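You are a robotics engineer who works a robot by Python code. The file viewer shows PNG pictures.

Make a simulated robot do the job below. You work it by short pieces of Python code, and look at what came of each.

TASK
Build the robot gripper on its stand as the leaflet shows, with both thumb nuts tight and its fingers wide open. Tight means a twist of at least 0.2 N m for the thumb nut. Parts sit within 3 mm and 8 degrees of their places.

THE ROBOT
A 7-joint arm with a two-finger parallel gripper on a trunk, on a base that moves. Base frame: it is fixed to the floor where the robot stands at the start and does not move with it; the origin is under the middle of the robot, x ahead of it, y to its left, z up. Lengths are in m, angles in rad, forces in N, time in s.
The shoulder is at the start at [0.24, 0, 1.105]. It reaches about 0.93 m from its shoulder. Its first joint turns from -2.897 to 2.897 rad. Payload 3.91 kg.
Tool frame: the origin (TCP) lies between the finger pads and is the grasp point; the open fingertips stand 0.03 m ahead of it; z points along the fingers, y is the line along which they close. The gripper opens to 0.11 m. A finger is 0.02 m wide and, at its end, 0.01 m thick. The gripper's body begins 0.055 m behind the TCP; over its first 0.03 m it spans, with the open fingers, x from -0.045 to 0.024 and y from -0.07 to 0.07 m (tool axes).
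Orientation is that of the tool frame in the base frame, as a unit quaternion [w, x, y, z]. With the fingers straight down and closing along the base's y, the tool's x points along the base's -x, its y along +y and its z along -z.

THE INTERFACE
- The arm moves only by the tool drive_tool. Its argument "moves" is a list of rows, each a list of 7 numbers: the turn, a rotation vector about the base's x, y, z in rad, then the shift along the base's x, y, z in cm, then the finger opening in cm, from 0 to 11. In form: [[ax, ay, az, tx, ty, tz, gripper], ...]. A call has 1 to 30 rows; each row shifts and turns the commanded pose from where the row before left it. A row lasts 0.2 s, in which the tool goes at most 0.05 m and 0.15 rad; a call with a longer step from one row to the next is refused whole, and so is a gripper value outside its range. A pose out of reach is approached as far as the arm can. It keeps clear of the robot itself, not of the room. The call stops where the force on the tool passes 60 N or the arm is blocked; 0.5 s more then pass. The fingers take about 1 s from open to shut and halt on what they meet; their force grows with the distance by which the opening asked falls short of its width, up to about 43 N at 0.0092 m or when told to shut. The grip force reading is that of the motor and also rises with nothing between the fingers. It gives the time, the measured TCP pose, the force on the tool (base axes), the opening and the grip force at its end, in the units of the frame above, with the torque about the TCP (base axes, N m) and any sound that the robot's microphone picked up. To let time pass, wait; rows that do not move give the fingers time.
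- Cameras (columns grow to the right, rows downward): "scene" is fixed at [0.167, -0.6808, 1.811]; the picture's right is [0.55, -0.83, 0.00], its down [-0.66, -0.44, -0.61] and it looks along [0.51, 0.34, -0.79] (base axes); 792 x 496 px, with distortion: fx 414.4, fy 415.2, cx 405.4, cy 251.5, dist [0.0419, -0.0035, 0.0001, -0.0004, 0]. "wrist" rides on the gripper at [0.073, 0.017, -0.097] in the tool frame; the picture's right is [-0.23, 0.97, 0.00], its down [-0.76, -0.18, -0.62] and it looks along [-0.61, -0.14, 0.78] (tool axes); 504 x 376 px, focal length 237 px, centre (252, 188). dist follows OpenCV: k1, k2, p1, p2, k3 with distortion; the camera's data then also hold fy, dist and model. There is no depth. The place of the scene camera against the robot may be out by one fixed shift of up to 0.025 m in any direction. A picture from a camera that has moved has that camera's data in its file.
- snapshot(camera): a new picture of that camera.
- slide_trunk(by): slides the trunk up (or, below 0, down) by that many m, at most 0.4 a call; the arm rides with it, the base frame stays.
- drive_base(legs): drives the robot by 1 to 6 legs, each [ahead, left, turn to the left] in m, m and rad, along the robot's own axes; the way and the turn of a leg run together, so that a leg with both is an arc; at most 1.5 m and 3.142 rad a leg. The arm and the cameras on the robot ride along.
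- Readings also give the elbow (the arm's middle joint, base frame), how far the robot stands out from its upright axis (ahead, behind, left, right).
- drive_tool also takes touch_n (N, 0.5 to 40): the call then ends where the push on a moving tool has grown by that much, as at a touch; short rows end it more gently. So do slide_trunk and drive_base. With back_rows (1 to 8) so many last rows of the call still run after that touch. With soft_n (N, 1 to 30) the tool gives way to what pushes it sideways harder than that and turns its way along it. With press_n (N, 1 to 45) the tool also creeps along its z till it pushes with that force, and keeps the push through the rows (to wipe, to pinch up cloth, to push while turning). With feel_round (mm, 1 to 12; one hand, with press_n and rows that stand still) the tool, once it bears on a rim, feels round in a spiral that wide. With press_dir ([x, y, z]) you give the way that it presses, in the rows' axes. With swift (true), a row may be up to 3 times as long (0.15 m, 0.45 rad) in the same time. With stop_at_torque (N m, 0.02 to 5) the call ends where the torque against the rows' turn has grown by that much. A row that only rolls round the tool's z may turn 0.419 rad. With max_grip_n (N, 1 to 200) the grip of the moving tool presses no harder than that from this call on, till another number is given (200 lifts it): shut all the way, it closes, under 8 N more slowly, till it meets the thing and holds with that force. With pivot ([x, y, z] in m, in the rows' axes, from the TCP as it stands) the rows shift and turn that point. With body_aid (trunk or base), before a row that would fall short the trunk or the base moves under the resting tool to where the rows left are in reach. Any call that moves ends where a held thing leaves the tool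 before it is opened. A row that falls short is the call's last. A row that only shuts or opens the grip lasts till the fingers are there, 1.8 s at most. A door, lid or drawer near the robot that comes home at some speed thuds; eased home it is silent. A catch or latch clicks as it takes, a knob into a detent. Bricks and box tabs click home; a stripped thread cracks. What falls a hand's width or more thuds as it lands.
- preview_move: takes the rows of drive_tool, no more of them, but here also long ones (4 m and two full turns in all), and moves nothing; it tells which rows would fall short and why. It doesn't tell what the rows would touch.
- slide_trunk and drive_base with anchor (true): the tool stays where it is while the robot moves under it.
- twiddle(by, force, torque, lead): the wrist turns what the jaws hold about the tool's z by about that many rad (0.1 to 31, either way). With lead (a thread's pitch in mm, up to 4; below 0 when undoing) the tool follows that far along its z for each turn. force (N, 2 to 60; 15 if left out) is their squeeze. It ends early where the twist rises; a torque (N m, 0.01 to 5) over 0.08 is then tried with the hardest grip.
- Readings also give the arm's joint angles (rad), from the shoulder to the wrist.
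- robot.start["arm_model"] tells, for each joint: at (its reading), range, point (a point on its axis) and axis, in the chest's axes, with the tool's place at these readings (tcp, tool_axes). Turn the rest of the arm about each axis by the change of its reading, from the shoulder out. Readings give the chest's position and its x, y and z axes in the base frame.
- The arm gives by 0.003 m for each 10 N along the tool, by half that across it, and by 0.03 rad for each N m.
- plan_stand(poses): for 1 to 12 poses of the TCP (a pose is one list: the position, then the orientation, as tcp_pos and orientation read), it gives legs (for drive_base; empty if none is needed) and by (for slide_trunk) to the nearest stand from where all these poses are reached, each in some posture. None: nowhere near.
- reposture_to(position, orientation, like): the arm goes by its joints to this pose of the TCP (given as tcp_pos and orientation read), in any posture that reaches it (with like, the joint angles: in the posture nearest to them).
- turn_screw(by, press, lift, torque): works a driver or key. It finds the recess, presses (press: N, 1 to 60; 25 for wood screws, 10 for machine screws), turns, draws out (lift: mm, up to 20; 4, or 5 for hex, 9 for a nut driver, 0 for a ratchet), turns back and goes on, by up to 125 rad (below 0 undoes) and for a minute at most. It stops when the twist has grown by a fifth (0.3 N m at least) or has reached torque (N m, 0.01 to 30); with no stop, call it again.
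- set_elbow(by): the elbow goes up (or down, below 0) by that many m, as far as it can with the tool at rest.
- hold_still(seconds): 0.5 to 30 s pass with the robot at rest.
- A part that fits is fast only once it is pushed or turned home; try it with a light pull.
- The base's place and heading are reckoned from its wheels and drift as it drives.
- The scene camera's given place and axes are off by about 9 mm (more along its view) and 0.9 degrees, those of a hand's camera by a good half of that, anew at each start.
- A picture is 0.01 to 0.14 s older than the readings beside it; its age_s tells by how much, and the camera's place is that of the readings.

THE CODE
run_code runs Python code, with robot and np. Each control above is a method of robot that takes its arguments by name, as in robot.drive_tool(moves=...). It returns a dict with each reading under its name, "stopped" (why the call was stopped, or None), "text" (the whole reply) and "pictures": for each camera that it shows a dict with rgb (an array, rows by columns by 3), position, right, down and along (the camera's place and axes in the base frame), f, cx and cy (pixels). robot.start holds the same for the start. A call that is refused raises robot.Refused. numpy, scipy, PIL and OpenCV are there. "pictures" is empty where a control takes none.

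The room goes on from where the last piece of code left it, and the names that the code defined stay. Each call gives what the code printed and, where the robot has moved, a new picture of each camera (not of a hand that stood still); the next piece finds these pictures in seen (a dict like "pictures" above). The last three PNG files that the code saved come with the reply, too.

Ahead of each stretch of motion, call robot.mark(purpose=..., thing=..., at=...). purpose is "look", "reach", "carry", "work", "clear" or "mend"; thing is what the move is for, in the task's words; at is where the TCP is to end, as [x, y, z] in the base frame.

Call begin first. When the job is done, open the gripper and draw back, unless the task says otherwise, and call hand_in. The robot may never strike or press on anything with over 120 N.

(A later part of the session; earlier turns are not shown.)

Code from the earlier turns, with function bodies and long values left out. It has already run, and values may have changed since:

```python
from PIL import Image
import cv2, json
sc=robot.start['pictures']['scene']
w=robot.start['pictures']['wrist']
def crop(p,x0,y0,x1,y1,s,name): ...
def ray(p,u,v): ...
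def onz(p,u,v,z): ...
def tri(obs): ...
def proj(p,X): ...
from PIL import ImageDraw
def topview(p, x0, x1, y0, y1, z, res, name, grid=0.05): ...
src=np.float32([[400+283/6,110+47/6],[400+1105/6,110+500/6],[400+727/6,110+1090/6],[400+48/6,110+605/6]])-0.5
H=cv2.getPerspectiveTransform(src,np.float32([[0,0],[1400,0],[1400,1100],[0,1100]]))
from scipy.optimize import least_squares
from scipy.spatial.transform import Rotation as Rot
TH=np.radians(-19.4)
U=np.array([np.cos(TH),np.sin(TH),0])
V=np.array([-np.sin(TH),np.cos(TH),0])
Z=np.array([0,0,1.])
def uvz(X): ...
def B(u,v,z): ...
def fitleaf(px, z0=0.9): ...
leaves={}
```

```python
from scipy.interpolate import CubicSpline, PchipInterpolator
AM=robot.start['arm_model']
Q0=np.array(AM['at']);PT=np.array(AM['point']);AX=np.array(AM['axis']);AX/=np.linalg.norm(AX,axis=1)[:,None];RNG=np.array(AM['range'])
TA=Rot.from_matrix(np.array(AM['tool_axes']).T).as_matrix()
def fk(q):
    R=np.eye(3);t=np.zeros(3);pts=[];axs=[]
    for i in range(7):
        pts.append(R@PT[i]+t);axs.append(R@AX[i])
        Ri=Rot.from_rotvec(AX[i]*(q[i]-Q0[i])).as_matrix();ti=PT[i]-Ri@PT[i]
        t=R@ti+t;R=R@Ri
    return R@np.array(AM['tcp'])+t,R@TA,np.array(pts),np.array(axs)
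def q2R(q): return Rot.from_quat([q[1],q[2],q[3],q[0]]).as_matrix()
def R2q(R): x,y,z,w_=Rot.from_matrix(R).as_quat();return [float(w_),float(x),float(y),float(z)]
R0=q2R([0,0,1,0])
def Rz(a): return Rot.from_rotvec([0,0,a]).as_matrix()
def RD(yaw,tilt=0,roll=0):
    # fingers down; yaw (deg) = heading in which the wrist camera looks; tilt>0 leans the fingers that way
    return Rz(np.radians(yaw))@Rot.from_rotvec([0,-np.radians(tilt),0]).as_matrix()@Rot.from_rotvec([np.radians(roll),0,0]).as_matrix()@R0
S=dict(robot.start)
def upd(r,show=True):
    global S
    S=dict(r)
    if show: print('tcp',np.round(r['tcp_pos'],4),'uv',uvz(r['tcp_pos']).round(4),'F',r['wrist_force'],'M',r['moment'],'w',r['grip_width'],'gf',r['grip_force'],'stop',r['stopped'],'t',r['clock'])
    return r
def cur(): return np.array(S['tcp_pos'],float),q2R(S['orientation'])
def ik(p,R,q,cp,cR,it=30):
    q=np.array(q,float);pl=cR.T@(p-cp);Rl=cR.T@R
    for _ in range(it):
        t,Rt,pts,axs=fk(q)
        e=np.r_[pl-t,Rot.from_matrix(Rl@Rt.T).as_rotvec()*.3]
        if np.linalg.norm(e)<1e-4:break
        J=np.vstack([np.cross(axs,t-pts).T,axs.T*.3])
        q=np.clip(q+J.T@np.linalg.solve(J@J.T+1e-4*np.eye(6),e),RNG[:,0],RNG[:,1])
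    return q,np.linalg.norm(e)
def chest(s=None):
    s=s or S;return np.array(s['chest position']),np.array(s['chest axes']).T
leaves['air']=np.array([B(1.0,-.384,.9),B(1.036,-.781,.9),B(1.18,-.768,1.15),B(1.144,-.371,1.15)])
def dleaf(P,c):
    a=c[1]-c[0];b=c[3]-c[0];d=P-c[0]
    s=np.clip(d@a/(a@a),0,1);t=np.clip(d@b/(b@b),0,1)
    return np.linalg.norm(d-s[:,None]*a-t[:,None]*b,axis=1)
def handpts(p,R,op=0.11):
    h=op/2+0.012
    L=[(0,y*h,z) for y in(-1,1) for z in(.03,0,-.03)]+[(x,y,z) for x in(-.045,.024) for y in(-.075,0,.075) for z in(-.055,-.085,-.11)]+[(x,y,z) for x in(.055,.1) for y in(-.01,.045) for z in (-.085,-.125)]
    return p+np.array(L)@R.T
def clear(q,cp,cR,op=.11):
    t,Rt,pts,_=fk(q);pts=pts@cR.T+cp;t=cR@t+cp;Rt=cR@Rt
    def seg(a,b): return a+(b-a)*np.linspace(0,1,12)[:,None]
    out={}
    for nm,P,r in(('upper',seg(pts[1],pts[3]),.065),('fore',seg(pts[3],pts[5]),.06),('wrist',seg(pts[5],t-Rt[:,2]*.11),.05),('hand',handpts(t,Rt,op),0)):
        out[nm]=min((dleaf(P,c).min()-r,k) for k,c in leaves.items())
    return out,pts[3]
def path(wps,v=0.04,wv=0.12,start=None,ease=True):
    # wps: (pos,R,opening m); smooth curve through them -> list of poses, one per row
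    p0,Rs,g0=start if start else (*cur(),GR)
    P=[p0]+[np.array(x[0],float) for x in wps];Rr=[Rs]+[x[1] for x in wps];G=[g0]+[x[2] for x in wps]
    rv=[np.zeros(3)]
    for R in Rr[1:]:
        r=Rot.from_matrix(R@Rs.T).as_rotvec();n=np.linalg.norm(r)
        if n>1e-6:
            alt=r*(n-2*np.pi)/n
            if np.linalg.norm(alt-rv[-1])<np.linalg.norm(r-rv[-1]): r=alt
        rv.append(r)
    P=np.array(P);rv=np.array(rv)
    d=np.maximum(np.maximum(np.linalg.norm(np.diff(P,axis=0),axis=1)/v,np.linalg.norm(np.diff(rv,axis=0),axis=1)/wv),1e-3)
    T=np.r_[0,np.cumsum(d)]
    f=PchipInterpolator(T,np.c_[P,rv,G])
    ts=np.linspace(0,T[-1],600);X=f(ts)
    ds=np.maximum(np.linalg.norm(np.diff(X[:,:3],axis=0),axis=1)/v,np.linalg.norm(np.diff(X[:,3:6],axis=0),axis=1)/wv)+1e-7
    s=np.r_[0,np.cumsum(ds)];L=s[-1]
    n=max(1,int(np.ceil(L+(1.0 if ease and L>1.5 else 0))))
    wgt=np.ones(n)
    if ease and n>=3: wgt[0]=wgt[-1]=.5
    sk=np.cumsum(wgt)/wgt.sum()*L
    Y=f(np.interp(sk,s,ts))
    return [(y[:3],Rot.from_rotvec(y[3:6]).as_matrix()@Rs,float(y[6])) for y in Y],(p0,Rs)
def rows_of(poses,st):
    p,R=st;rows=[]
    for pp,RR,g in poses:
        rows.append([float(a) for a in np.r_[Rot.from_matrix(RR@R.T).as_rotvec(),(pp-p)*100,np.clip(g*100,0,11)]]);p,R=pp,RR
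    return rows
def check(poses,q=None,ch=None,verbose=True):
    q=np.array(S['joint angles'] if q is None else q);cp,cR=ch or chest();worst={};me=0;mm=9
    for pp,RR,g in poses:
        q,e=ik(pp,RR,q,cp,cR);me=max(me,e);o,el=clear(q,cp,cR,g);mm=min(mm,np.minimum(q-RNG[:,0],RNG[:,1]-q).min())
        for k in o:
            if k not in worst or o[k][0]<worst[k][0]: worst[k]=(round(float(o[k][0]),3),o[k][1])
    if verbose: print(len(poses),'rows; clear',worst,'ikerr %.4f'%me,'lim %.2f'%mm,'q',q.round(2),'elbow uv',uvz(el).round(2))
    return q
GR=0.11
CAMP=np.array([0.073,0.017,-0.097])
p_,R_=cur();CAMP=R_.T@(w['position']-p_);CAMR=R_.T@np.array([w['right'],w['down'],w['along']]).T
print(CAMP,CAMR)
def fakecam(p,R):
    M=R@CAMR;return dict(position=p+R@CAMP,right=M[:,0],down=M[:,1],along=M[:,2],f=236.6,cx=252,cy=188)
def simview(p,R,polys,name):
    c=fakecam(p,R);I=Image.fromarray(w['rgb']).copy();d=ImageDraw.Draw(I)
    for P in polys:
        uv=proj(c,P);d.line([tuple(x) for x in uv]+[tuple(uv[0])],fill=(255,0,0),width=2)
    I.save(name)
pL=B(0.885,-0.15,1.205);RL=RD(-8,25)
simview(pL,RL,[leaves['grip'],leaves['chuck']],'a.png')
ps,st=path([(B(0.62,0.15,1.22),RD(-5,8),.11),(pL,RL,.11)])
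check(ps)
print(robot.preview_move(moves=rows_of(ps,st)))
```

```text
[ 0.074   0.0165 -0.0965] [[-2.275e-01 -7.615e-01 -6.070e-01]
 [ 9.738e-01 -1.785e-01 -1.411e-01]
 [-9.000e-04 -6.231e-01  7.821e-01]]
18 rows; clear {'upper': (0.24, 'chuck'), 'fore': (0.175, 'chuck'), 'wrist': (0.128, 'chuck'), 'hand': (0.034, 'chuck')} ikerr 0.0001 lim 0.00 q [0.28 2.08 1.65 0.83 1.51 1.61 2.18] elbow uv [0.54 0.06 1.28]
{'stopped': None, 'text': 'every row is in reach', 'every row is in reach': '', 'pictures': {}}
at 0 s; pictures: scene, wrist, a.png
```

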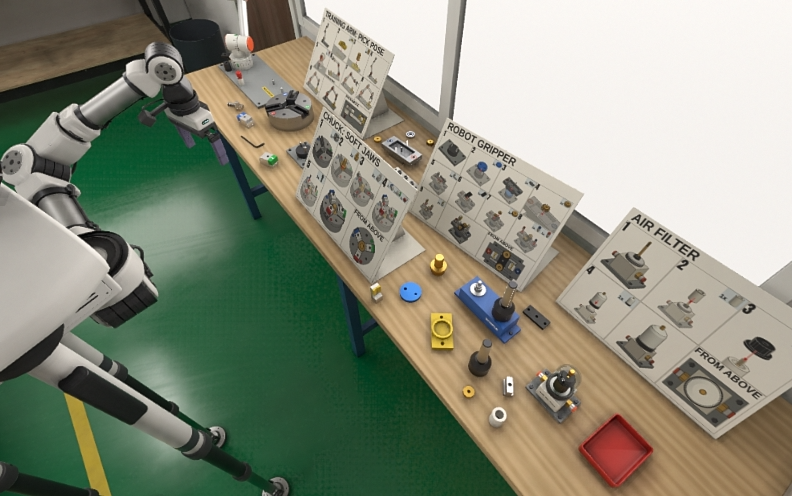

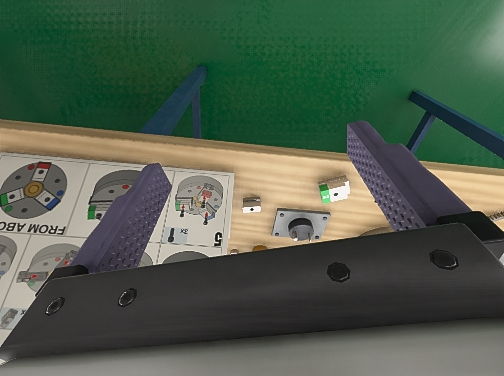

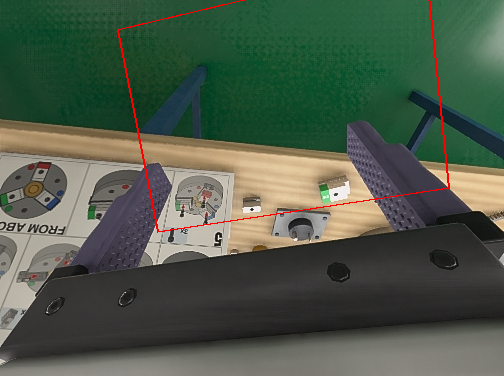

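```python
pL=B(0.872,-0.16,1.21);RL=RD(-3,17)
simview(pL,RL,[leaves['grip'],leaves['chuck'][[1,2]]],'a.png')
ps,st=path([(B(0.66,0.10,1.25),RD(-3,8),.11),(B(0.80,-0.10,1.245),RD(-3,14),.11),(pL,RL,.11)])
q=check(ps)
print(robot.preview_move(moves=rows_of(ps,st))['text'])
ps2,st2=path([(B(0.76,-0.18,1.08),RD(-3,5),.11),(np.array([.651,-.378,.95]),RD(-3,0),.11)],start=(pL,RL,.11))
check(ps2,q)
```

```text
19 rows; clear {'upper': (0.239, 'chuck'), 'fore': (0.18, 'chuck'), 'wrist': (0.153, 'chuck'), 'hand': (0.055, 'chuck')} ikerr 0.0001 lim 0.00 q [0.42 2.05 1.64 0.6  1.48 1.76 2.2 ] elbow uv [0.54 0.02 1.27]
every row is in reach
9 rows; clear {'upper': (0.161, 'chuck'), 'fore': (0.05, 'chuck'), 'wrist': (0.042, 'chuck'), 'hand': (0.004, 'chuck')} ikerr 0.0001 lim 0.11 q [-0.04  1.76  1.63  1.56  1.38  1.51  1.68] elbow uv [0.57 0.18 1.17]
at 0 s; pictures: scene, wrist, a.png
```

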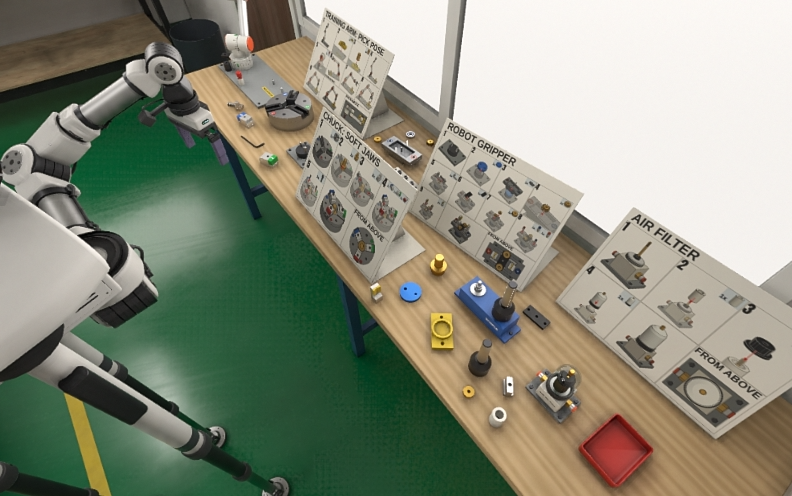

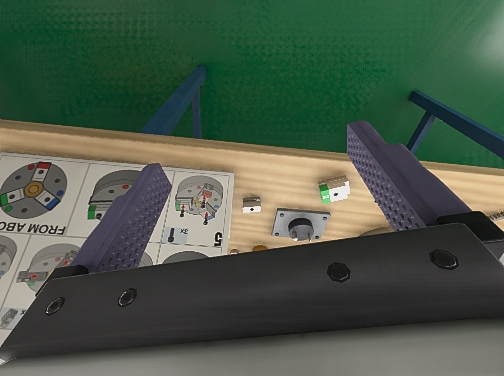

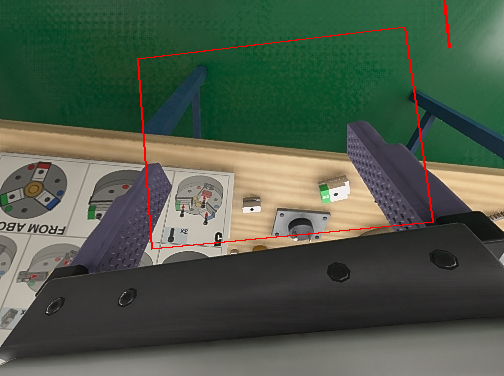

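```python
LOG=[]
def keep(r,tag):
    for c,p in r['pictures'].items():
        LOG.append(dict(tag=tag,cam=c,pic=p,tcp=np.array(r['tcp_pos']),R=q2R(r['orientation']),base=np.array(r['robot x, y, heading']),w=r['grip_width']))
    return r['pictures']
keep(robot.start,'start')
def run(ps,st,show=True,**kw):
    global GR
    rows=rows_of(ps,st)
    while rows:
        r=robot.drive_tool(moves=rows[:30],**kw);rows=rows[30:]
        upd(r,show)
        if r['stopped']: break
    GR=ps[-1][2]
    return r
def go(wps,v=.04,wv=.12,chk=True,**kw):
    ps,st=path(wps,v,wv)
    if chk: check(ps)
    return run(ps,st,**kw)
def snap(tag,cam='wrist'):
    r=robot.snapshot(camera=cam)
    p=r['pictures'][cam]
    s=r if 'tcp_pos' in r else S
    LOG.append(dict(tag=tag,cam=cam,pic=p,tcp=np.array(s['tcp_pos']),R=q2R(s['orientation']),base=np.array(s['robot x, y, heading']),w=s['grip_width']))
    return p
robot.mark(purpose='look',thing='leaflet of the robot gripper',at=list(map(float,pL)))
r=run(ps,st)
print(r['text'], r['pictures'].keys())
pl=snap('leaf1')
Image.fromarray(pl['rgb'][::-1,::-1]).resize((1512,1128),Image.LANCZOS).save('a.png')
```

```text
tcp [ 0.7701 -0.4403  1.2077] uv [ 0.8726 -0.1595  1.2077] F [0.5, -1.1, 0.1] M [-0.01, 0.02, 0.0] w 0.1098 gf 0.1 stop None t 4.3
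clock: 4.3
tcp_pos: [0.7701, -0.4403, 1.2077]
orientation: [0.147, 0.024, 0.989, -0.002]
wrist_force: [0.5, -1.1, 0.1]
moment: [-0.01, 0.02, 0.0]
grip_width: 0.1098
grip_force: 0.1
joint angles: [0.419, 2.039, 1.599, 0.597, 1.531, 1.775, 2.199]
elbow: [0.5191, -0.1627, 1.2662]
joints allow a turn about the tool's z of: [0.698, -5.236]
trunk travel left (down, up): [-0.62, 0.063]
robot x, y, heading: [0.0004, -0.0014, 0.002]
stands out: [0.797, 0.34, 0.34, 0.51]
chest position: [0.1394, -0.0002, 1.1054]
chest axes: [[1.0, 0.0001, 0.0], [-0.0001, 1.0, -0.0001], [0.0, 0.0001, 1.0]] dict_keys([])
at 4 s; pictures: scene, wrist, a.png
```

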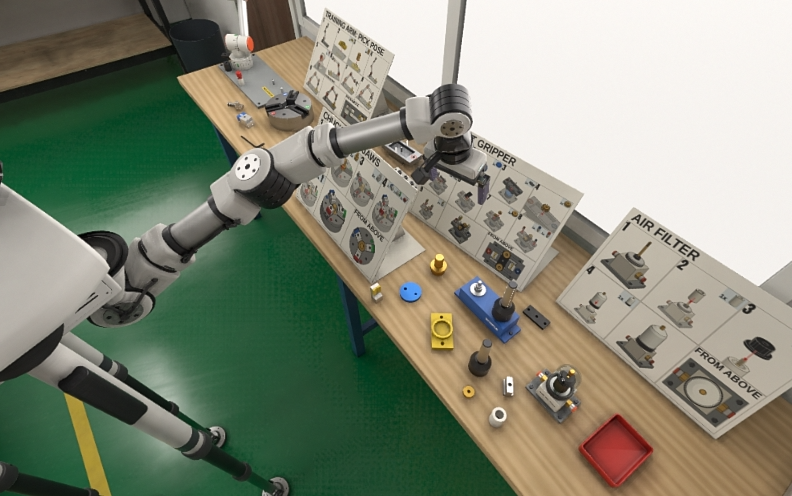

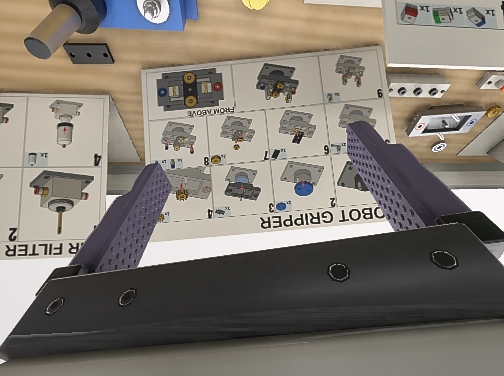

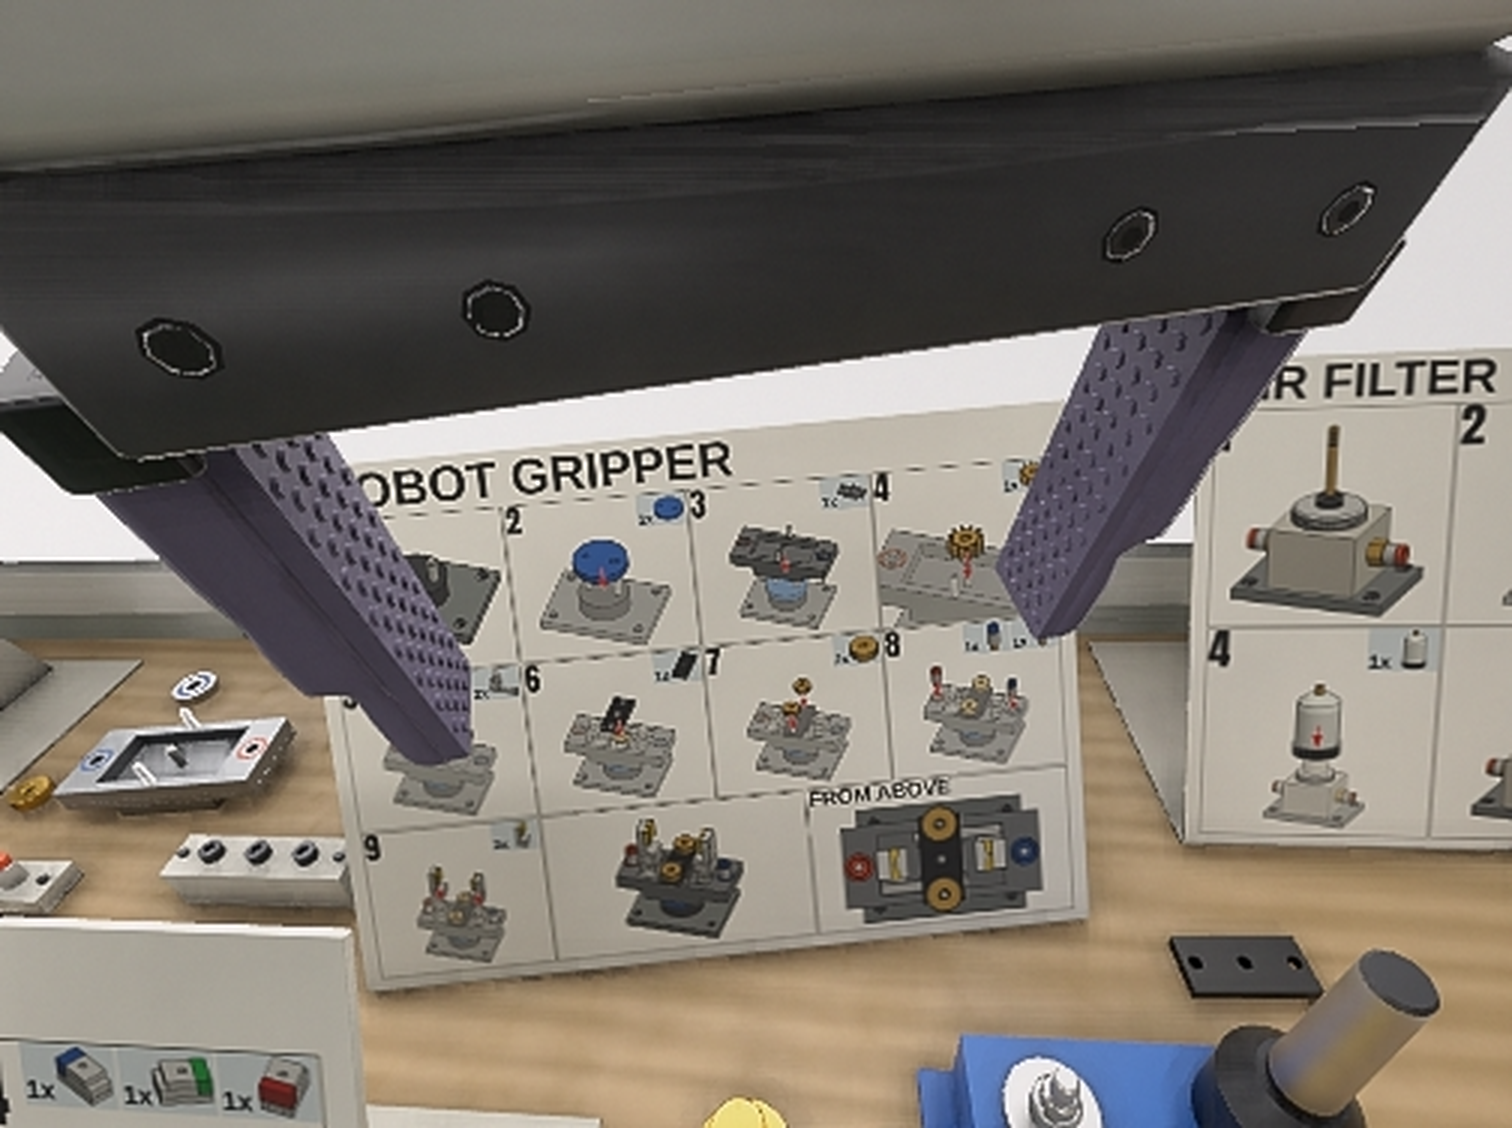

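```python
def fl(x,y): return (504-x/3-.5,376-y/3-.5)
for n,a,b in [('barL',(340+757/4-.5,220+357/4-.5),fl(1195,963)),('barM',(340+787/4-.5,220+385/4-.5),fl(1245,963)),('barR',(340+820/4-.5,220+413/4-.5),fl(1294,963)),
  ('leafBR',(400+727/6-.5,110+1090/6-.5),fl(1087,917)),('leafBL',(400+48/6-.5,110+605/6-.5),fl(370,992)),('chuckTR',(280+828/6-.5,90+598/6-.5),fl(350,930)),
  ('red',(280+802/6-.5,90+401/6-.5),fl(253,748)),('blue',(280+659/6-.5,90+303/6-.5),fl(97,760)),('nut',(280+586/6-.5,90+293/6-.5),fl(30,790)),('white',(280+783/6-.5,90+265/6-.5),fl(194,686))]:
    X,e=tri([(sc,*a),(pl,*b)]);print(n,X.round(4),uvz(X).round(3),np.round(e,4))
I=Image.fromarray(pl['rgb'][::-1,::-1])
crop(np.array(I),200,240,370,325,8,'a.png')
crop(np.array(I),110,150,370,330,5.5,'b.png')
crop(np.array(I),0,210,130,320,9,'c.png')
```

```text
barL [ 0.787  -0.6522  0.8879] [ 0.959 -0.354  0.888] [0.0057 0.0057]
barM [ 0.7796 -0.6758  0.887 ] [ 0.96  -0.378  0.887] [0.006 0.006]
barR [ 0.7734 -0.7001  0.885 ] [ 0.962 -0.403  0.885] [0.0056 0.0056]
leafBR [ 0.8214 -0.614   0.8925] [ 0.979 -0.306  0.893] [0.0058 0.0058]
leafBL [ 0.9289 -0.2042  0.8488] [0.944 0.116 0.849] [0.0168 0.0168]
chuckTR [ 0.7928 -0.3171  1.1083] [ 0.853 -0.036  1.108] [0.014 0.014]
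red [1.3003 0.0116 0.7226] [1.223 0.443 0.723] [0.0159 0.0159]
blue [1.3083 0.1406 0.7468] [1.187 0.567 0.747] [0.0116 0.0116]
nut [1.2983 0.198  0.7375] [1.159 0.618 0.738] [0.0102 0.0102]
white [1.3374 0.0499 0.7917] [1.245 0.491 0.792] [0.0173 0.0173]
at 4 s; pictures: a.png, b.png, c.png
```

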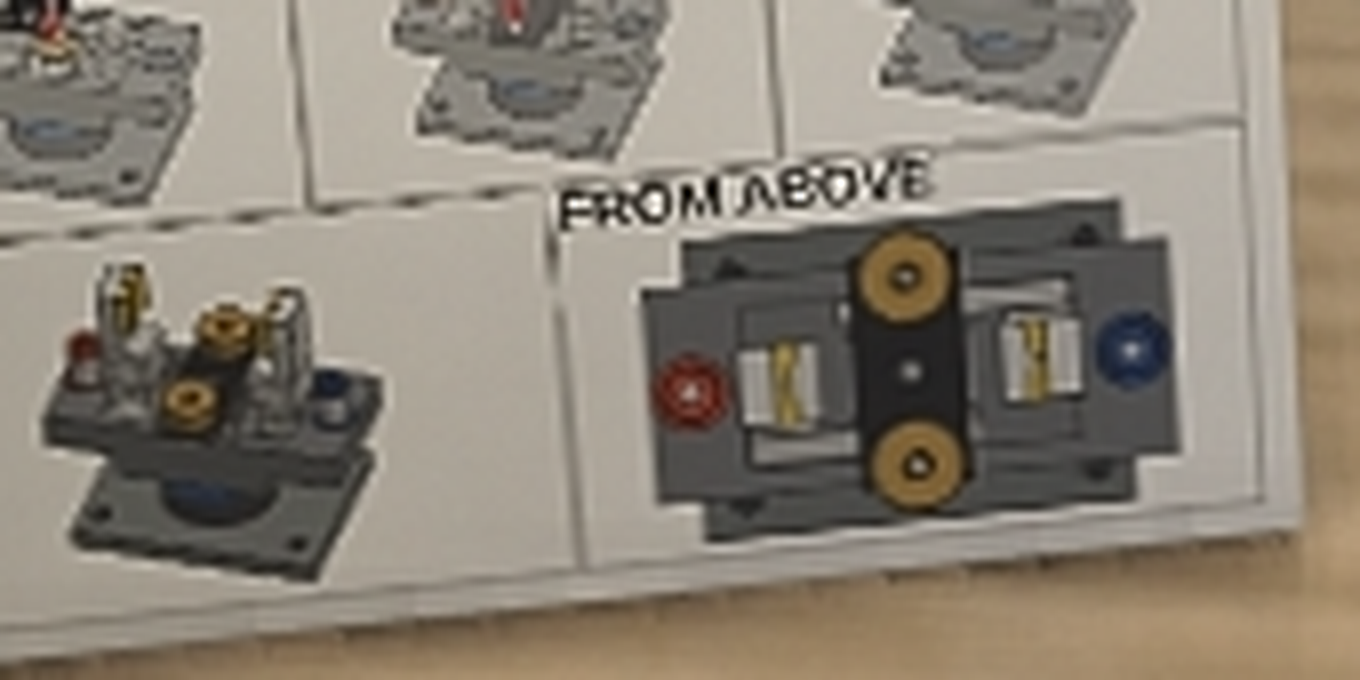

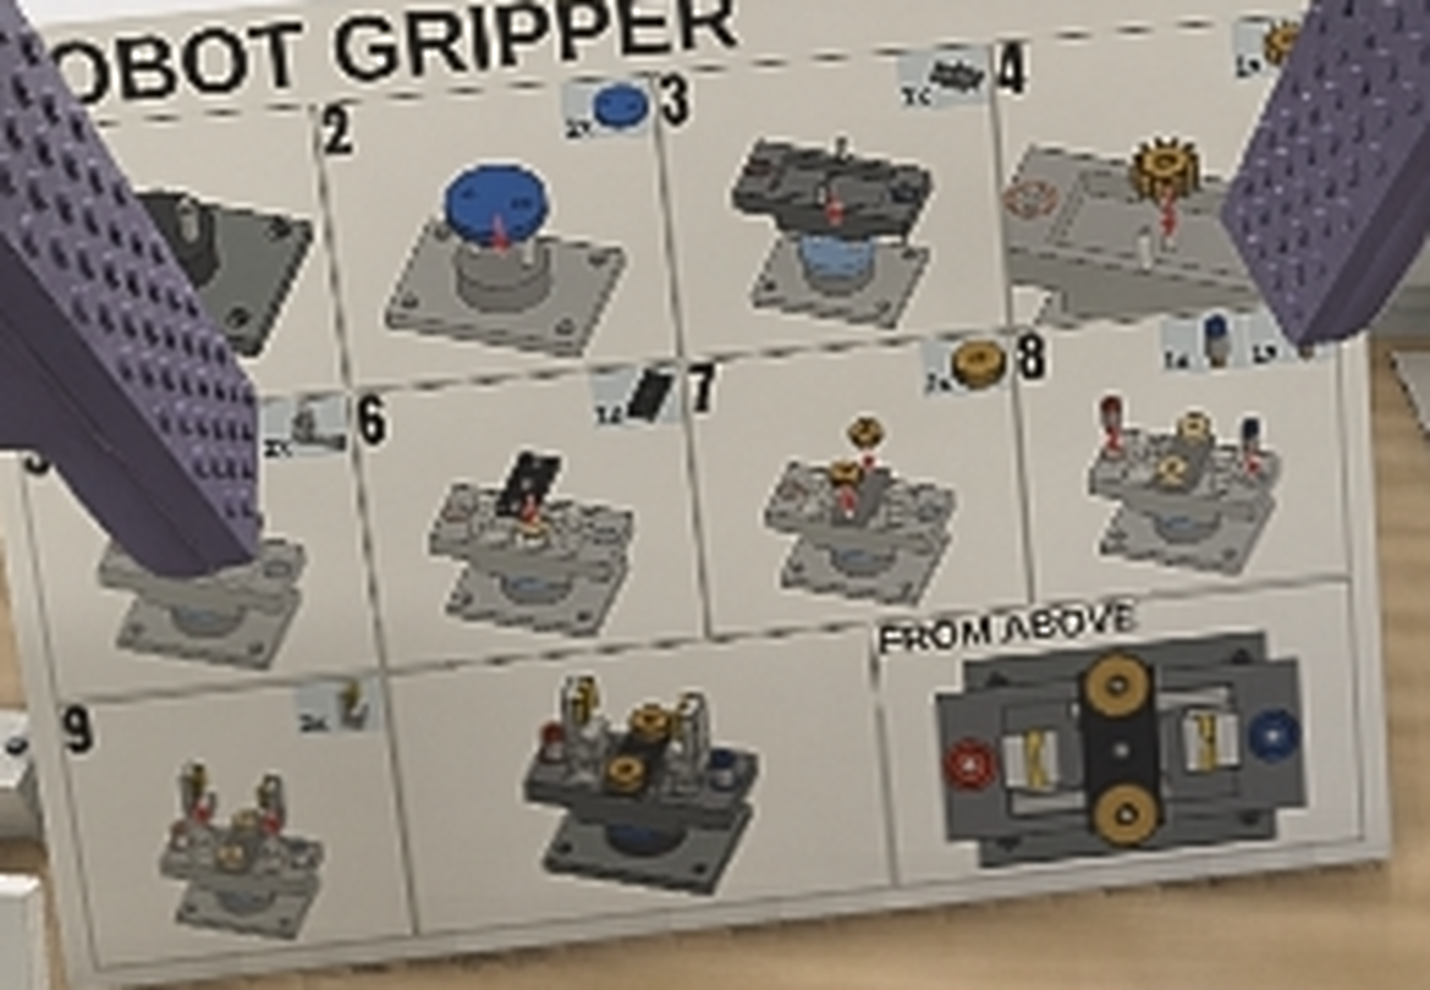

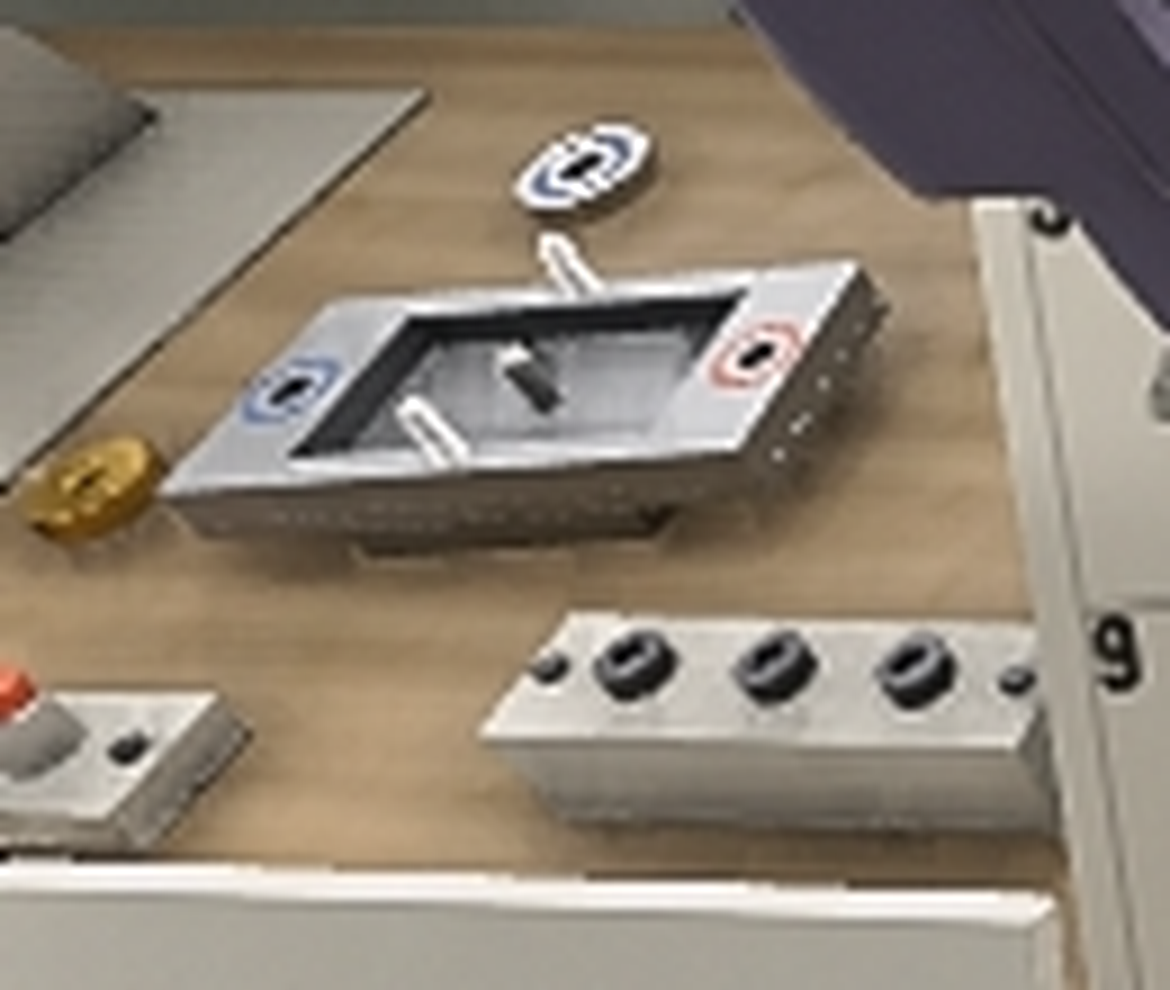

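```python
pw=B(0.775,-0.19,1.15);Rw=RD(38,8)
simview(pw,Rw,[leaves['grip'],leaves['chuck'],np.array([[.651,-.378,.89],[.66,-.378,.89]])],'a.png')
ps,st=path([(B(0.82,-0.20,1.19),RD(18,13),.11),(pw,Rw,.11)])
q=check(ps)
ps2,st2=path([(np.array([.66,-.378,1.0]),RD(65,0),.08),(np.array([.66,-.378,.915]),RD(65,0),.08)],start=(pw,Rw,.11))
check(ps2,q)
robot.mark(purpose='reach',thing='blue disc',at=[.66,-.378,.915])
r=run(ps,st)
p2=snap('way1')
Image.fromarray(p2['rgb'][::-1,::-1]).resize((1512,1128),Image.LANCZOS).save('a.png')
```

```text
8 rows; clear {'upper': (0.218, 'chuck'), 'fore': (0.167, 'chuck'), 'wrist': (0.146, 'chuck'), 'hand': (0.063, 'chuck')} ikerr 0.0000 lim 0.11 q [0.27 1.99 1.52 1.06 1.35 1.88 1.14] elbow uv [0.56 0.07 1.25]
9 rows; clear {'upper': (0.146, 'chuck'), 'fore': (0.027, 'chuck'), 'wrist': (0.034, 'chuck'), 'hand': (0.04, 'chuck')} ikerr 0.0000 lim 0.15 q [-0.04  1.69  1.66  1.54  1.45  1.49  0.51] elbow uv [0.57 0.18 1.15]
tcp [ 0.6677 -0.4391  1.1524] uv [ 0.7756 -0.1924  1.1524] F [0.8, -0.6, 0.0] M [-0.01, -0.01, 0.02] w 0.1098 gf 0.0 stop None t 6.4
at 6 s; pictures: scene, wrist, a.png
```

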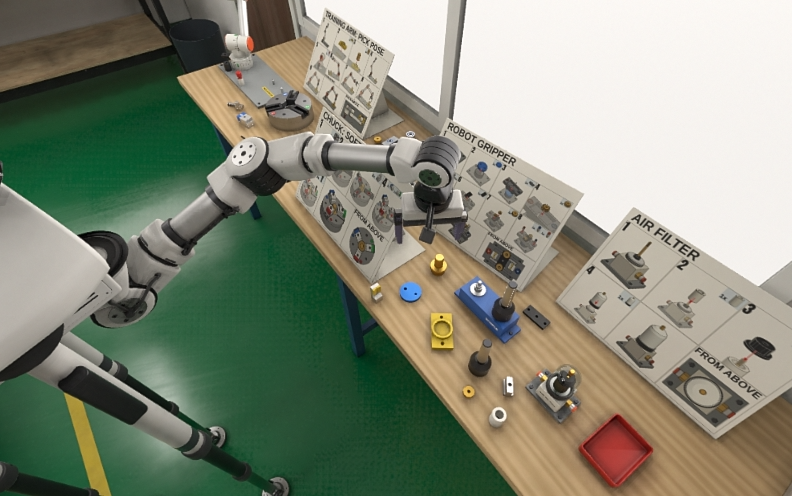

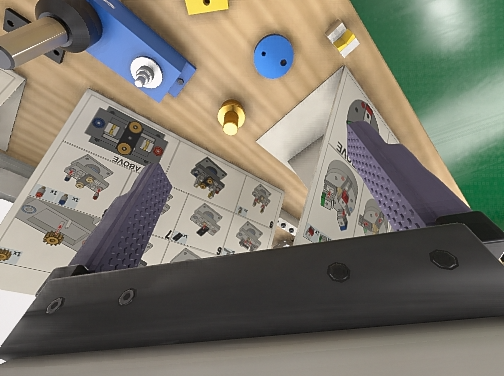

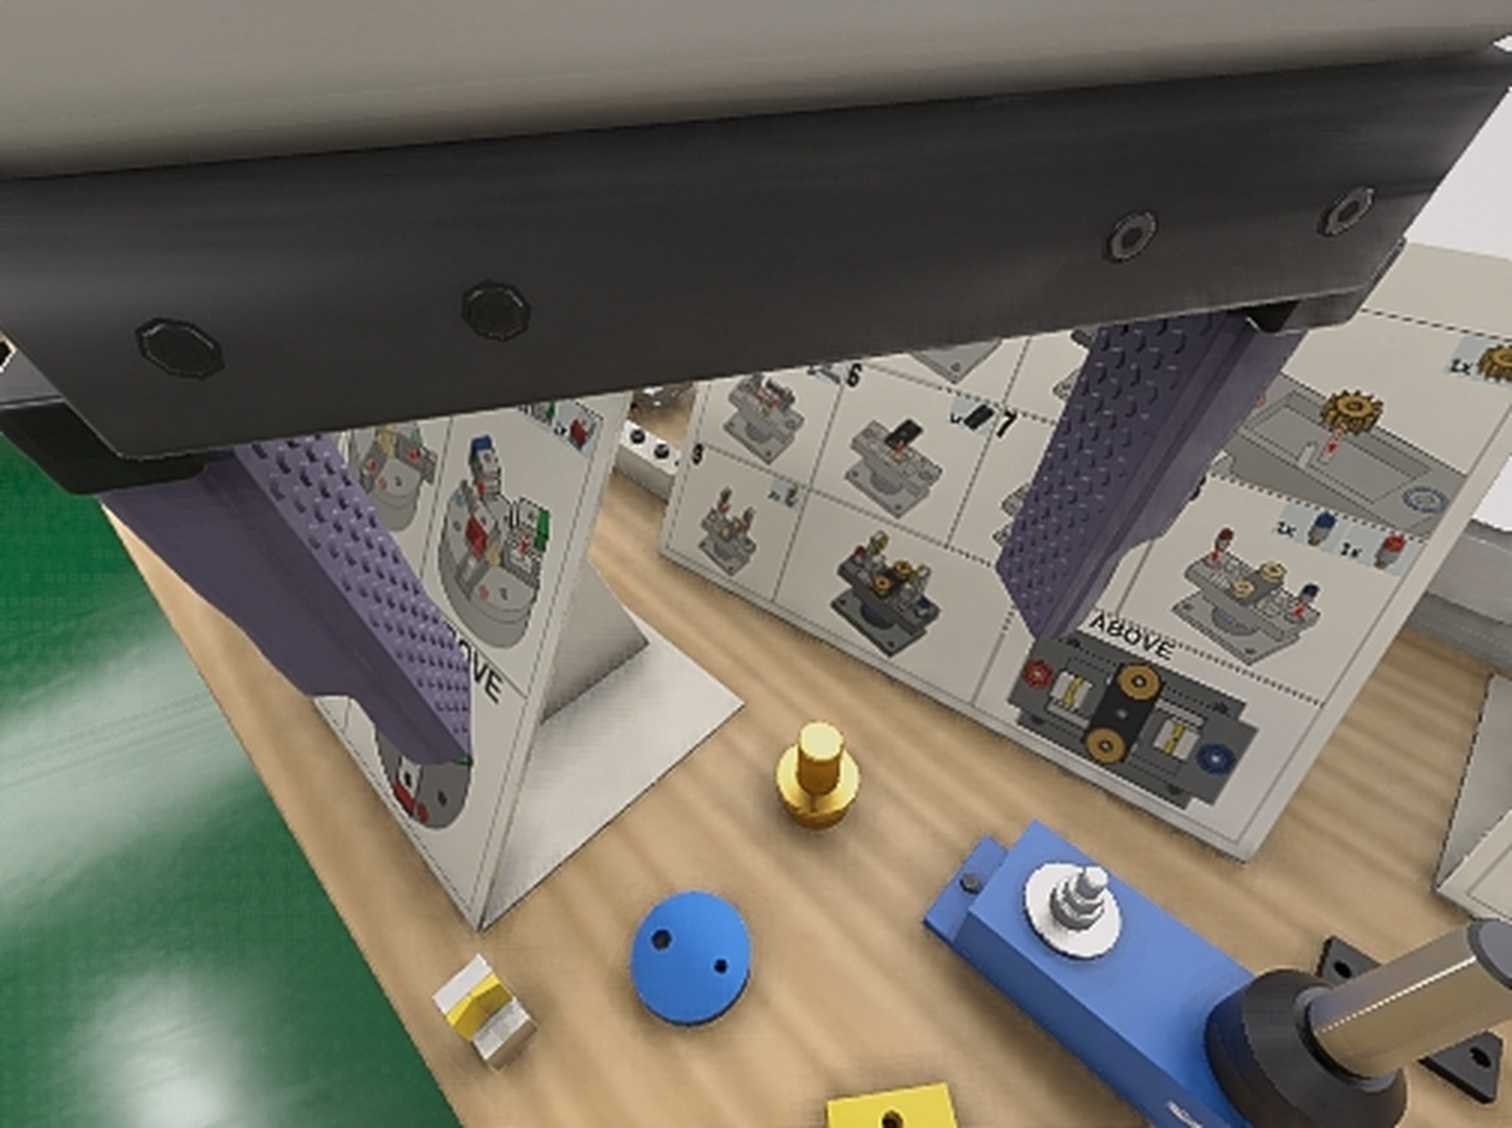

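```python
def toolpose(p):
    M=np.array([p['right'],p['down'],p['along']]).T
    R=Rot.from_matrix(M@CAMR.T).as_matrix();return R
for L in LOG:
    if L['cam']=='wrist':
        p=L['pic'];M=np.array([p['right'],p['down'],p['along']]).T
        print(L['tag'],L['R'].T@(p['position']-L['tcp']),(L['R'].T@M).round(4).tolist(),p['f'])
c0=fakecam(np.zeros(3),np.eye(3))
for y in(-.0549,.0549):
    print(proj(c0,[[.01,y,.03],[-.01,y,.03],[.01,y+np.sign(y)*.01,.03]]))
crop(w,120,150,190,210,14,'a.png');crop(w,330,110,400,170,14,'b.png')
```

```text
start [ 0.074   0.0165 -0.0965] [[-0.2275, -0.7615, -0.607], [0.9738, -0.1785, -0.1411], [-0.0009, -0.6231, 0.7821]] 236.6
leaf1 [ 0.07436256  0.01806712 -0.0970608 ] [[-0.2305, -0.7605, -0.607], [0.973, -0.1812, -0.1425], [-0.0016, -0.6235, 0.7818]] 236.6
way1 [ 0.07368264  0.01872065 -0.09657793] [[-0.2269, -0.7611, -0.6077], [0.9739, -0.1785, -0.1399], [-0.002, -0.6238, 0.7816]] 236.6
[[163.85690815 160.25084556]
 [177.27322952 184.87795374]
 [149.25482652 163.34247523]]
[[344.66288347 121.96965166]
 [344.32796587 152.45312234]
 [363.25529382 118.03316857]]
at 6 s; pictures: a.png, b.png
```

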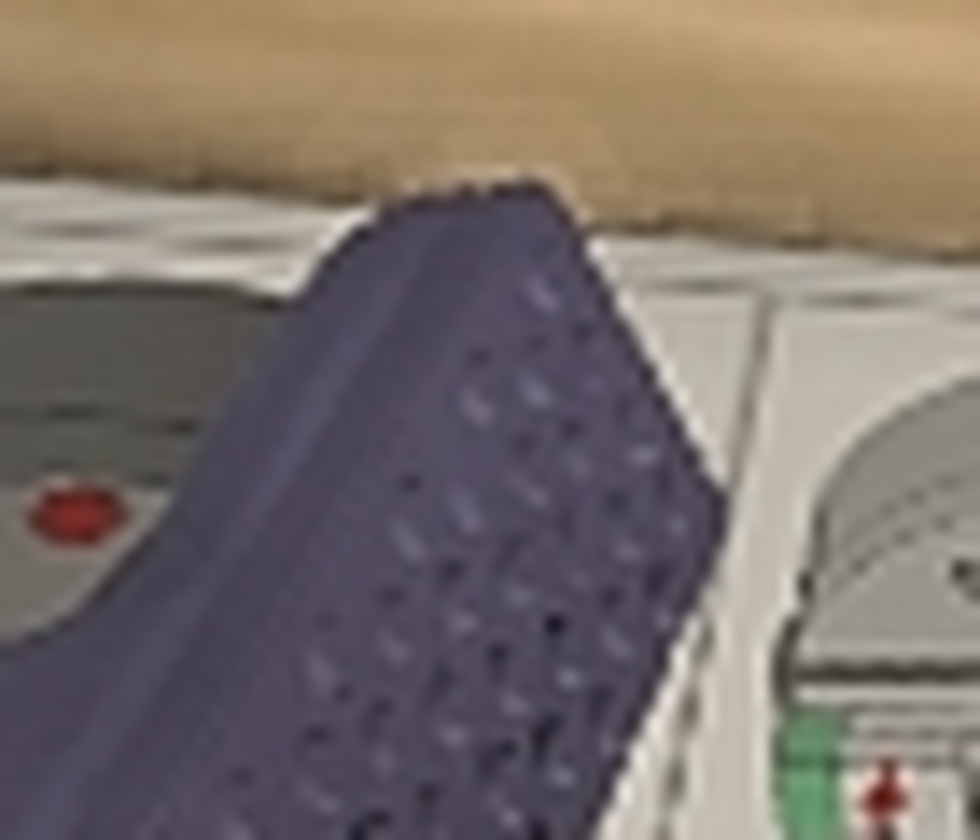

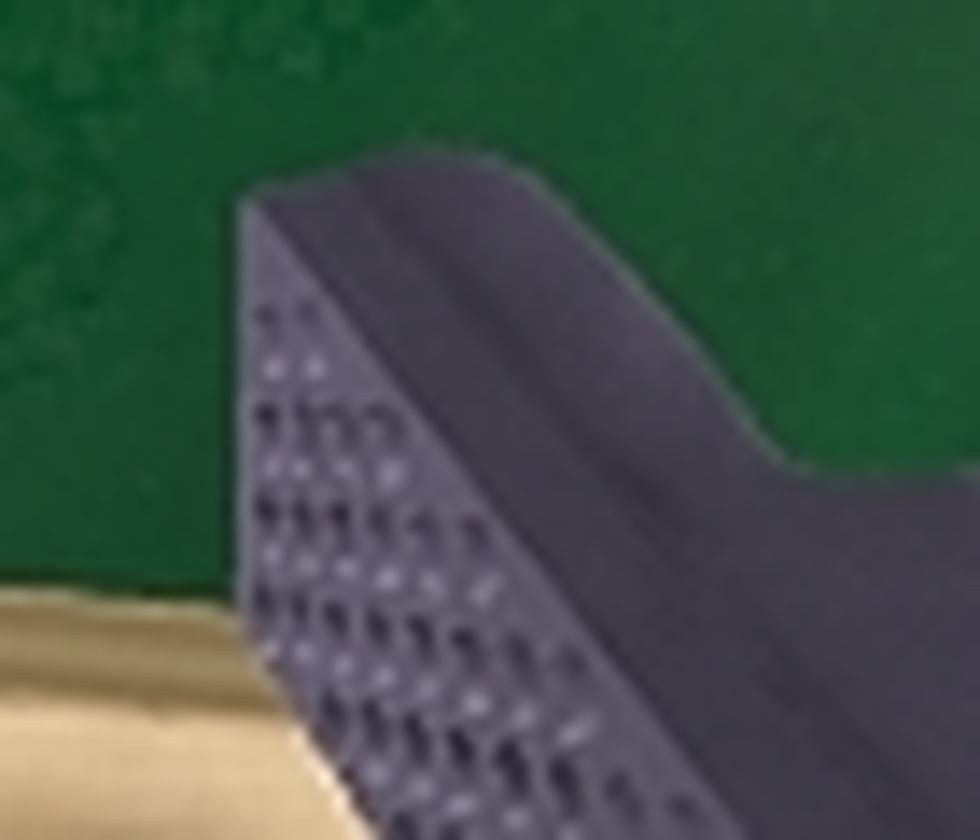

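```python
r=robot.snapshot(camera='wrist');print(r['text']);print({k:v for k,v in r['pictures']['wrist'].items() if k!='rgb'})
print({k:v for k,v in p2.items() if k!='rgb'})
print({k:v for k,v in seen['wrist'].items() if k!='rgb'})
print(S['text'])
t,Rt,_,_=fk(S['joint angles']);cp,cR=chest();print(cR@t+cp, R2q(cR@Rt), R2q(Rw), pw)
print(np.abs(r['pictures']['wrist']['rgb'].astype(int)-p2['rgb']).mean())
```

```text
taken
{'position': array([ 0.5875, -0.4765,  1.2377]), 'right': array([-0.4188,  0.9077,  0.0243]), 'down': array([0.6331, 0.2728, 0.7245]), 'along': array([ 0.6509,  0.3188, -0.6889]), 'f': 236.6, 'cx': 252.0, 'cy': 188.0, 'age_s': 0.03}
{'position': array([ 0.5875, -0.4765,  1.2377]), 'right': array([-0.4188,  0.9077,  0.0243]), 'down': array([0.6331, 0.2728, 0.7245]), 'along': array([ 0.6509,  0.3188, -0.6889]), 'f': 236.6, 'cx': 252.0, 'cy': 188.0, 'age_s': 0.03}
{'position': array([ 0.5875, -0.4765,  1.2377]), 'right': array([-0.4188,  0.9077,  0.0243]), 'down': array([0.6331, 0.2728, 0.7245]), 'along': array([ 0.6509,  0.3188, -0.6889]), 'f': 236.6, 'cx': 252.0, 'cy': 188.0, 'age_s': 0.03}
clock: 6.4
tcp_pos: [0.6677, -0.4391, 1.1524]
orientation: [0.067, -0.323, 0.944, 0.018]
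wrist_force: [0.8, -0.6, 0.0]
moment: [-0.01, -0.01, 0.02]
grip_width: 0.1098
grip_force: 0.0
joint angles: [0.267, 1.997, 1.518, 1.058, 1.351, 1.871, 1.136]
elbow: [0.5468, -0.1186, 1.2562]
joints allow a turn about the tool's z of: [1.745, -4.189]
trunk travel left (down, up): [-0.62, 0.063]
robot x, y, heading: [0.0004, -0.0014, 0.002]
stands out: [0.719, 0.34, 0.34, 0.505]
chest position: [0.1394, -0.0002, 1.1054]
chest axes: [[1.0, 0.0, 0.0], [0.0, 1.0, -0.0001], [0.0, 0.0001, 1.0]]
[ 0.66698895 -0.43784143  1.15291134] [0.06761717605305081, -0.32384505506922123, 0.9435126537809463, 0.018334938370768102] [0.0659560416933765, -0.3247750867958973, 0.9432153398707543, 0.022710486418313986] [ 0.66788694 -0.43663718  1.15      ]
3.3096592508161655
at 6 s; pictures: none, as the robot has not moved
```

```python
def snapavg(tag,cam='wrist',n=6):
    p=dict(snap(tag,cam));acc=p['rgb'].astype(np.float32)
    for i in range(n-1): acc+=robot.snapshot(camera=cam)['pictures'][cam]['rgb']
    p['rgb']=np.clip(acc/n+.5,0,255).astype(np.uint8);LOG[-1]['pic']=p;PIC[tag]=p
    return p
PIC={'sc':sc,'w0':w,'leaf1':pl}
p2=snapavg('way1')
CAMP=np.array([0.0738,0.0171,-0.0966])
CAMR=Rot.from_matrix(np.array([[-0.2283,-0.7610,-0.6072],[0.9736,-0.1794,-0.1412],[-0.0015,-0.6235,0.7818]])).as_matrix()
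def c6(x0,y0,s): return lambda x,y:(x0+x/s-.5,y0+y/s-.5)
sa=c6(400,110,6);sb=c6(340,220,4);scc=c6(180,0,5);sd=c6(280,90,6);wa=c6(150,130,5)
OBS={}
def ob(n,**kw):
    OBS.setdefault(n,{}).update(kw)
ob('discB',sc=sb(261,274),way1=fl(661,939));ob('discS',sc=sb(303,296),way1=fl(721,966))
ob('chuckBR',sc=sd(551,1158),way1=fl(481,931));ob('chuckPl',sc=sd(874,962),way1=fl(743,706),leaf1=fl(600,1119))
ob('gBL',sc=sa(48,605),way1=fl(660,557),leaf1=fl(370,992));ob('gBR',sc=sa(727,1090),way1=fl(1246,860),leaf1=fl(1087,917))
ob('barL',sc=sb(757,357),way1=fl(1343,969),leaf1=fl(1195,963));ob('barR',sc=sb(820,413),way1=fl(1480,1058),leaf1=fl(1294,963))
ob('lred',sc=sa(532,846),way1=fl(1036,674),leaf1=fl(858,867));ob('lblue',sc=sa(707,967),way1=fl(1213,758),leaf1=fl(1024,851))
ob('ln1',sc=sa(641,868),way1=fl(1138,682),leaf1=fl(939,824));ob('ln2',sc=sa(596,942),way1=fl(1105,746),leaf1=fl(943,895))
ob('gold',sc=sb(399,150),way1=fl(822,741));ob('airBL',sc=sb(865,325),way1=fl(1436,888),leaf1=fl(1184,843))
ob('green',sc=scc(439,779),w0=wa(930,322));ob('stScrewNL',sc=scc(548,749),w0=wa(875,440));ob('chuckBL',sc=sd(93,637),w0=wa(421,214))
ob('hred',sc=sd(802,401),leaf1=fl(253,748));ob('hblue',sc=sd(659,303),leaf1=fl(97,760));ob('nut1',sc=sd(586,293),leaf1=fl(30,790));ob('chuckTR',sc=sd(828,598),leaf1=fl(350,930))
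ob('lgear',sc=sa(874,582),way1=fl(1352,407),leaf1=fl(966,538))
PLANE={'chuckBR':.002,'chuckPl':.002,'gBL':.002,'gBR':.002,'airBL':.002,'chuckBL':.002,'barL':.005,'barR':.005,'discB':.006,'discS':.006,'nut1':.008}
FING=[((.01,-.0549,.03),(120+545/14-.5,150+180/14-.5)),((-.01,-.0549,.03),(120+730/14-.5,150+500/14-.5)),((.01,.0549,.03),(330+240/14-.5,110+198/14-.5)),((-.01,.0549,.03),(330+240/14-.5,110+625/14-.5))]
def corr(p,x,nz=None):
    M=np.array([p['right'],p['down'],p['along']]).T;q=dict(p)
    if p.get('dist') is not None:
        pos=p['position']+x[:3];M=Rot.from_rotvec(x[3:6]).as_matrix()@M
    else:
        Rt=M@CAMR.T;pos=p['position']+Rt@x[:3];M=Rt@Rot.from_rotvec(x[3:6]).as_matrix()@CAMR
        if len(x)>6: q['f']=p['f']*(1+x[6])
    if nz is not None: pos=pos+nz[:3];M=Rot.from_rotvec(nz[3:]).as_matrix()@M
    q.update(position=pos,right=M[:,0],down=M[:,1],along=M[:,2]);return q
def BA(OBS,PLANE,fw=1.0,fsig=0.002):
    names=list(OBS);tags=sorted({t for o in OBS.values() for t in o if t!='sc'})
    X0=np.array([onz(PIC[list(OBS[n])[-1]],*list(OBS[n].values())[-1],0.9) for n in names])
    def un(x): return x[:7],x[7:13],x[13],x[14:14+6*len(tags)].reshape(-1,6),x[14+6*len(tags):].reshape(-1,3)
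    def res(x):
        cw,cs,zt,nz,X=un(x);C={t:corr(PIC[t],cw,nz[i]) for i,t in enumerate(tags)};C['sc']=corr(sc,cs)
        r=[]
        for t in C:
            ii=[i for i,n in enumerate(names) if t in OBS[n]]
            if ii: r.append((proj(C[t],X[ii])-np.array([OBS[names[i]][t] for i in ii])).ravel()/.5)
        r.append([(X[i,2]-zt-PLANE[n])/.002 for i,n in enumerate(names) if n in PLANE])
        cf=corr(fakecam(np.zeros(3),np.eye(3)),cw)
        r.append((proj(cf,[a for a,b in FING])-np.array([b for a,b in FING])).ravel()*fw)
        r+= [cw[:3]/.004,cw[3:6]/.007,[cw[6]/fsig],cs[:3]/.015,cs[3:]/.012,(nz[:,:3]/.0007).ravel(),(nz[:,3:]/.002).ravel()]
        return np.concatenate(r)
    s=least_squares(res,np.r_[np.zeros(13),.89,np.zeros(6*len(tags)),X0.ravel()],loss='soft_l1',f_scale=2)
    cw,cs,zt,nz,X=un(s.x);sd_=np.sqrt(np.diag(np.linalg.inv(s.jac.T@s.jac)))
    print('cw',cw.round(4),'+-',sd_[:7].round(4));print('cs',cs.round(4),'zt %.4f +- %.4f'%(zt,sd_[13]),'cost',s.cost)
    cf=corr(fakecam(np.zeros(3),np.eye(3)),cw);print('fing res',(proj(cf,[a for a,b in FING])-np.array([b for a,b in FING])).round(1).tolist())
    return cw,cs,zt,dict(zip(names,X))
cw,cs,zt,XP=BA(OBS,PLANE,0.01)
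cw,cs,zt,XP=BA(OBS,PLANE,1.0)
for n in XP: print(n,XP[n].round(4),uvz(XP[n]).round(3))
```

```text
cw [ 0.0009  0.0007 -0.0011  0.002  -0.0027 -0.0045 -0.0001] +- [0.0024 0.0024 0.0038 0.0041 0.0045 0.0038 0.002 ]
cs [ 0.0036 -0.013  -0.0117 -0.0069 -0.0063 -0.0096] zt 0.8567 +- 0.0051 cost 10.591210516821562
fing res [[4.3, -3.0], [4.3, -1.4], [-5.1, -1.4], [-5.4, -1.8]]
cw [-0.0018  0.0001  0.0054  0.0031  0.0001 -0.0056 -0.0002] +- [0.0007 0.0008 0.0008 0.004  0.0043 0.0034 0.002 ]
cs [ 0.008  -0.0124 -0.016  -0.0087 -0.0046 -0.0085] zt 0.8503 +- 0.0025 cost 16.232200443807553
fing res [[0.1, -0.8], [1.1, 1.7], [-0.2, -0.7], [-0.8, 0.4]]
discB [ 0.6819 -0.3731  0.8564] [ 0.767 -0.125  0.856]
discS [ 0.6834 -0.4056  0.8562] [ 0.779 -0.156  0.856]
chuckBR [ 0.6481 -0.287   0.8529] [ 0.707 -0.055  0.853]
chuckPl [ 0.8277 -0.3494  0.8511] [ 0.897 -0.055  0.851]
gBL [ 0.9271 -0.2257  0.8517] [0.949 0.095 0.852]
gBR [ 0.8457 -0.6361  0.8532] [ 1.009 -0.319  0.853]
barL [ 0.8056 -0.6749  0.8552] [ 0.984 -0.369  0.855]
barR [ 0.7899 -0.7245  0.8553] [ 0.986 -0.421  0.855]
lred [ 0.892  -0.5111  0.8927] [ 1.011 -0.186  0.893]
lblue [ 0.8727 -0.6053  0.8931] [ 1.024 -0.281  0.893]
ln1 [ 0.8927 -0.5609  0.911 ] [ 1.028 -0.233  0.911]
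ln2 [ 0.8718 -0.5564  0.8743] [ 1.007 -0.235  0.874]
gold [ 0.7892 -0.4144  0.9061] [ 0.882 -0.129  0.906]
airBL [ 0.8698 -0.7239  0.8523] [ 1.061 -0.394  0.852]
green [0.8567 0.2893 0.8792] [0.712 0.557 0.879]
stScrewNL [0.9362 0.2703 0.861 ] [0.793 0.566 0.861]
chuckBL [0.7836 0.1083 0.8524] [0.703 0.362 0.852]
hred [ 1.1309 -0.1161  0.8748] [1.105 0.266 0.875]
hblue [1.157e+00 2.000e-04 8.754e-01] [1.091 0.384 0.875]
nut1 [1.1594 0.0554 0.8585] [1.075 0.437 0.859]
chuckTR [ 0.7813 -0.3415  1.1221] [ 0.85  -0.063  1.122]
lgear [ 0.9634 -0.6005  1.0547] [ 1.108 -0.246  1.055]
at 6 s; pictures: none, as the robot has not moved
```

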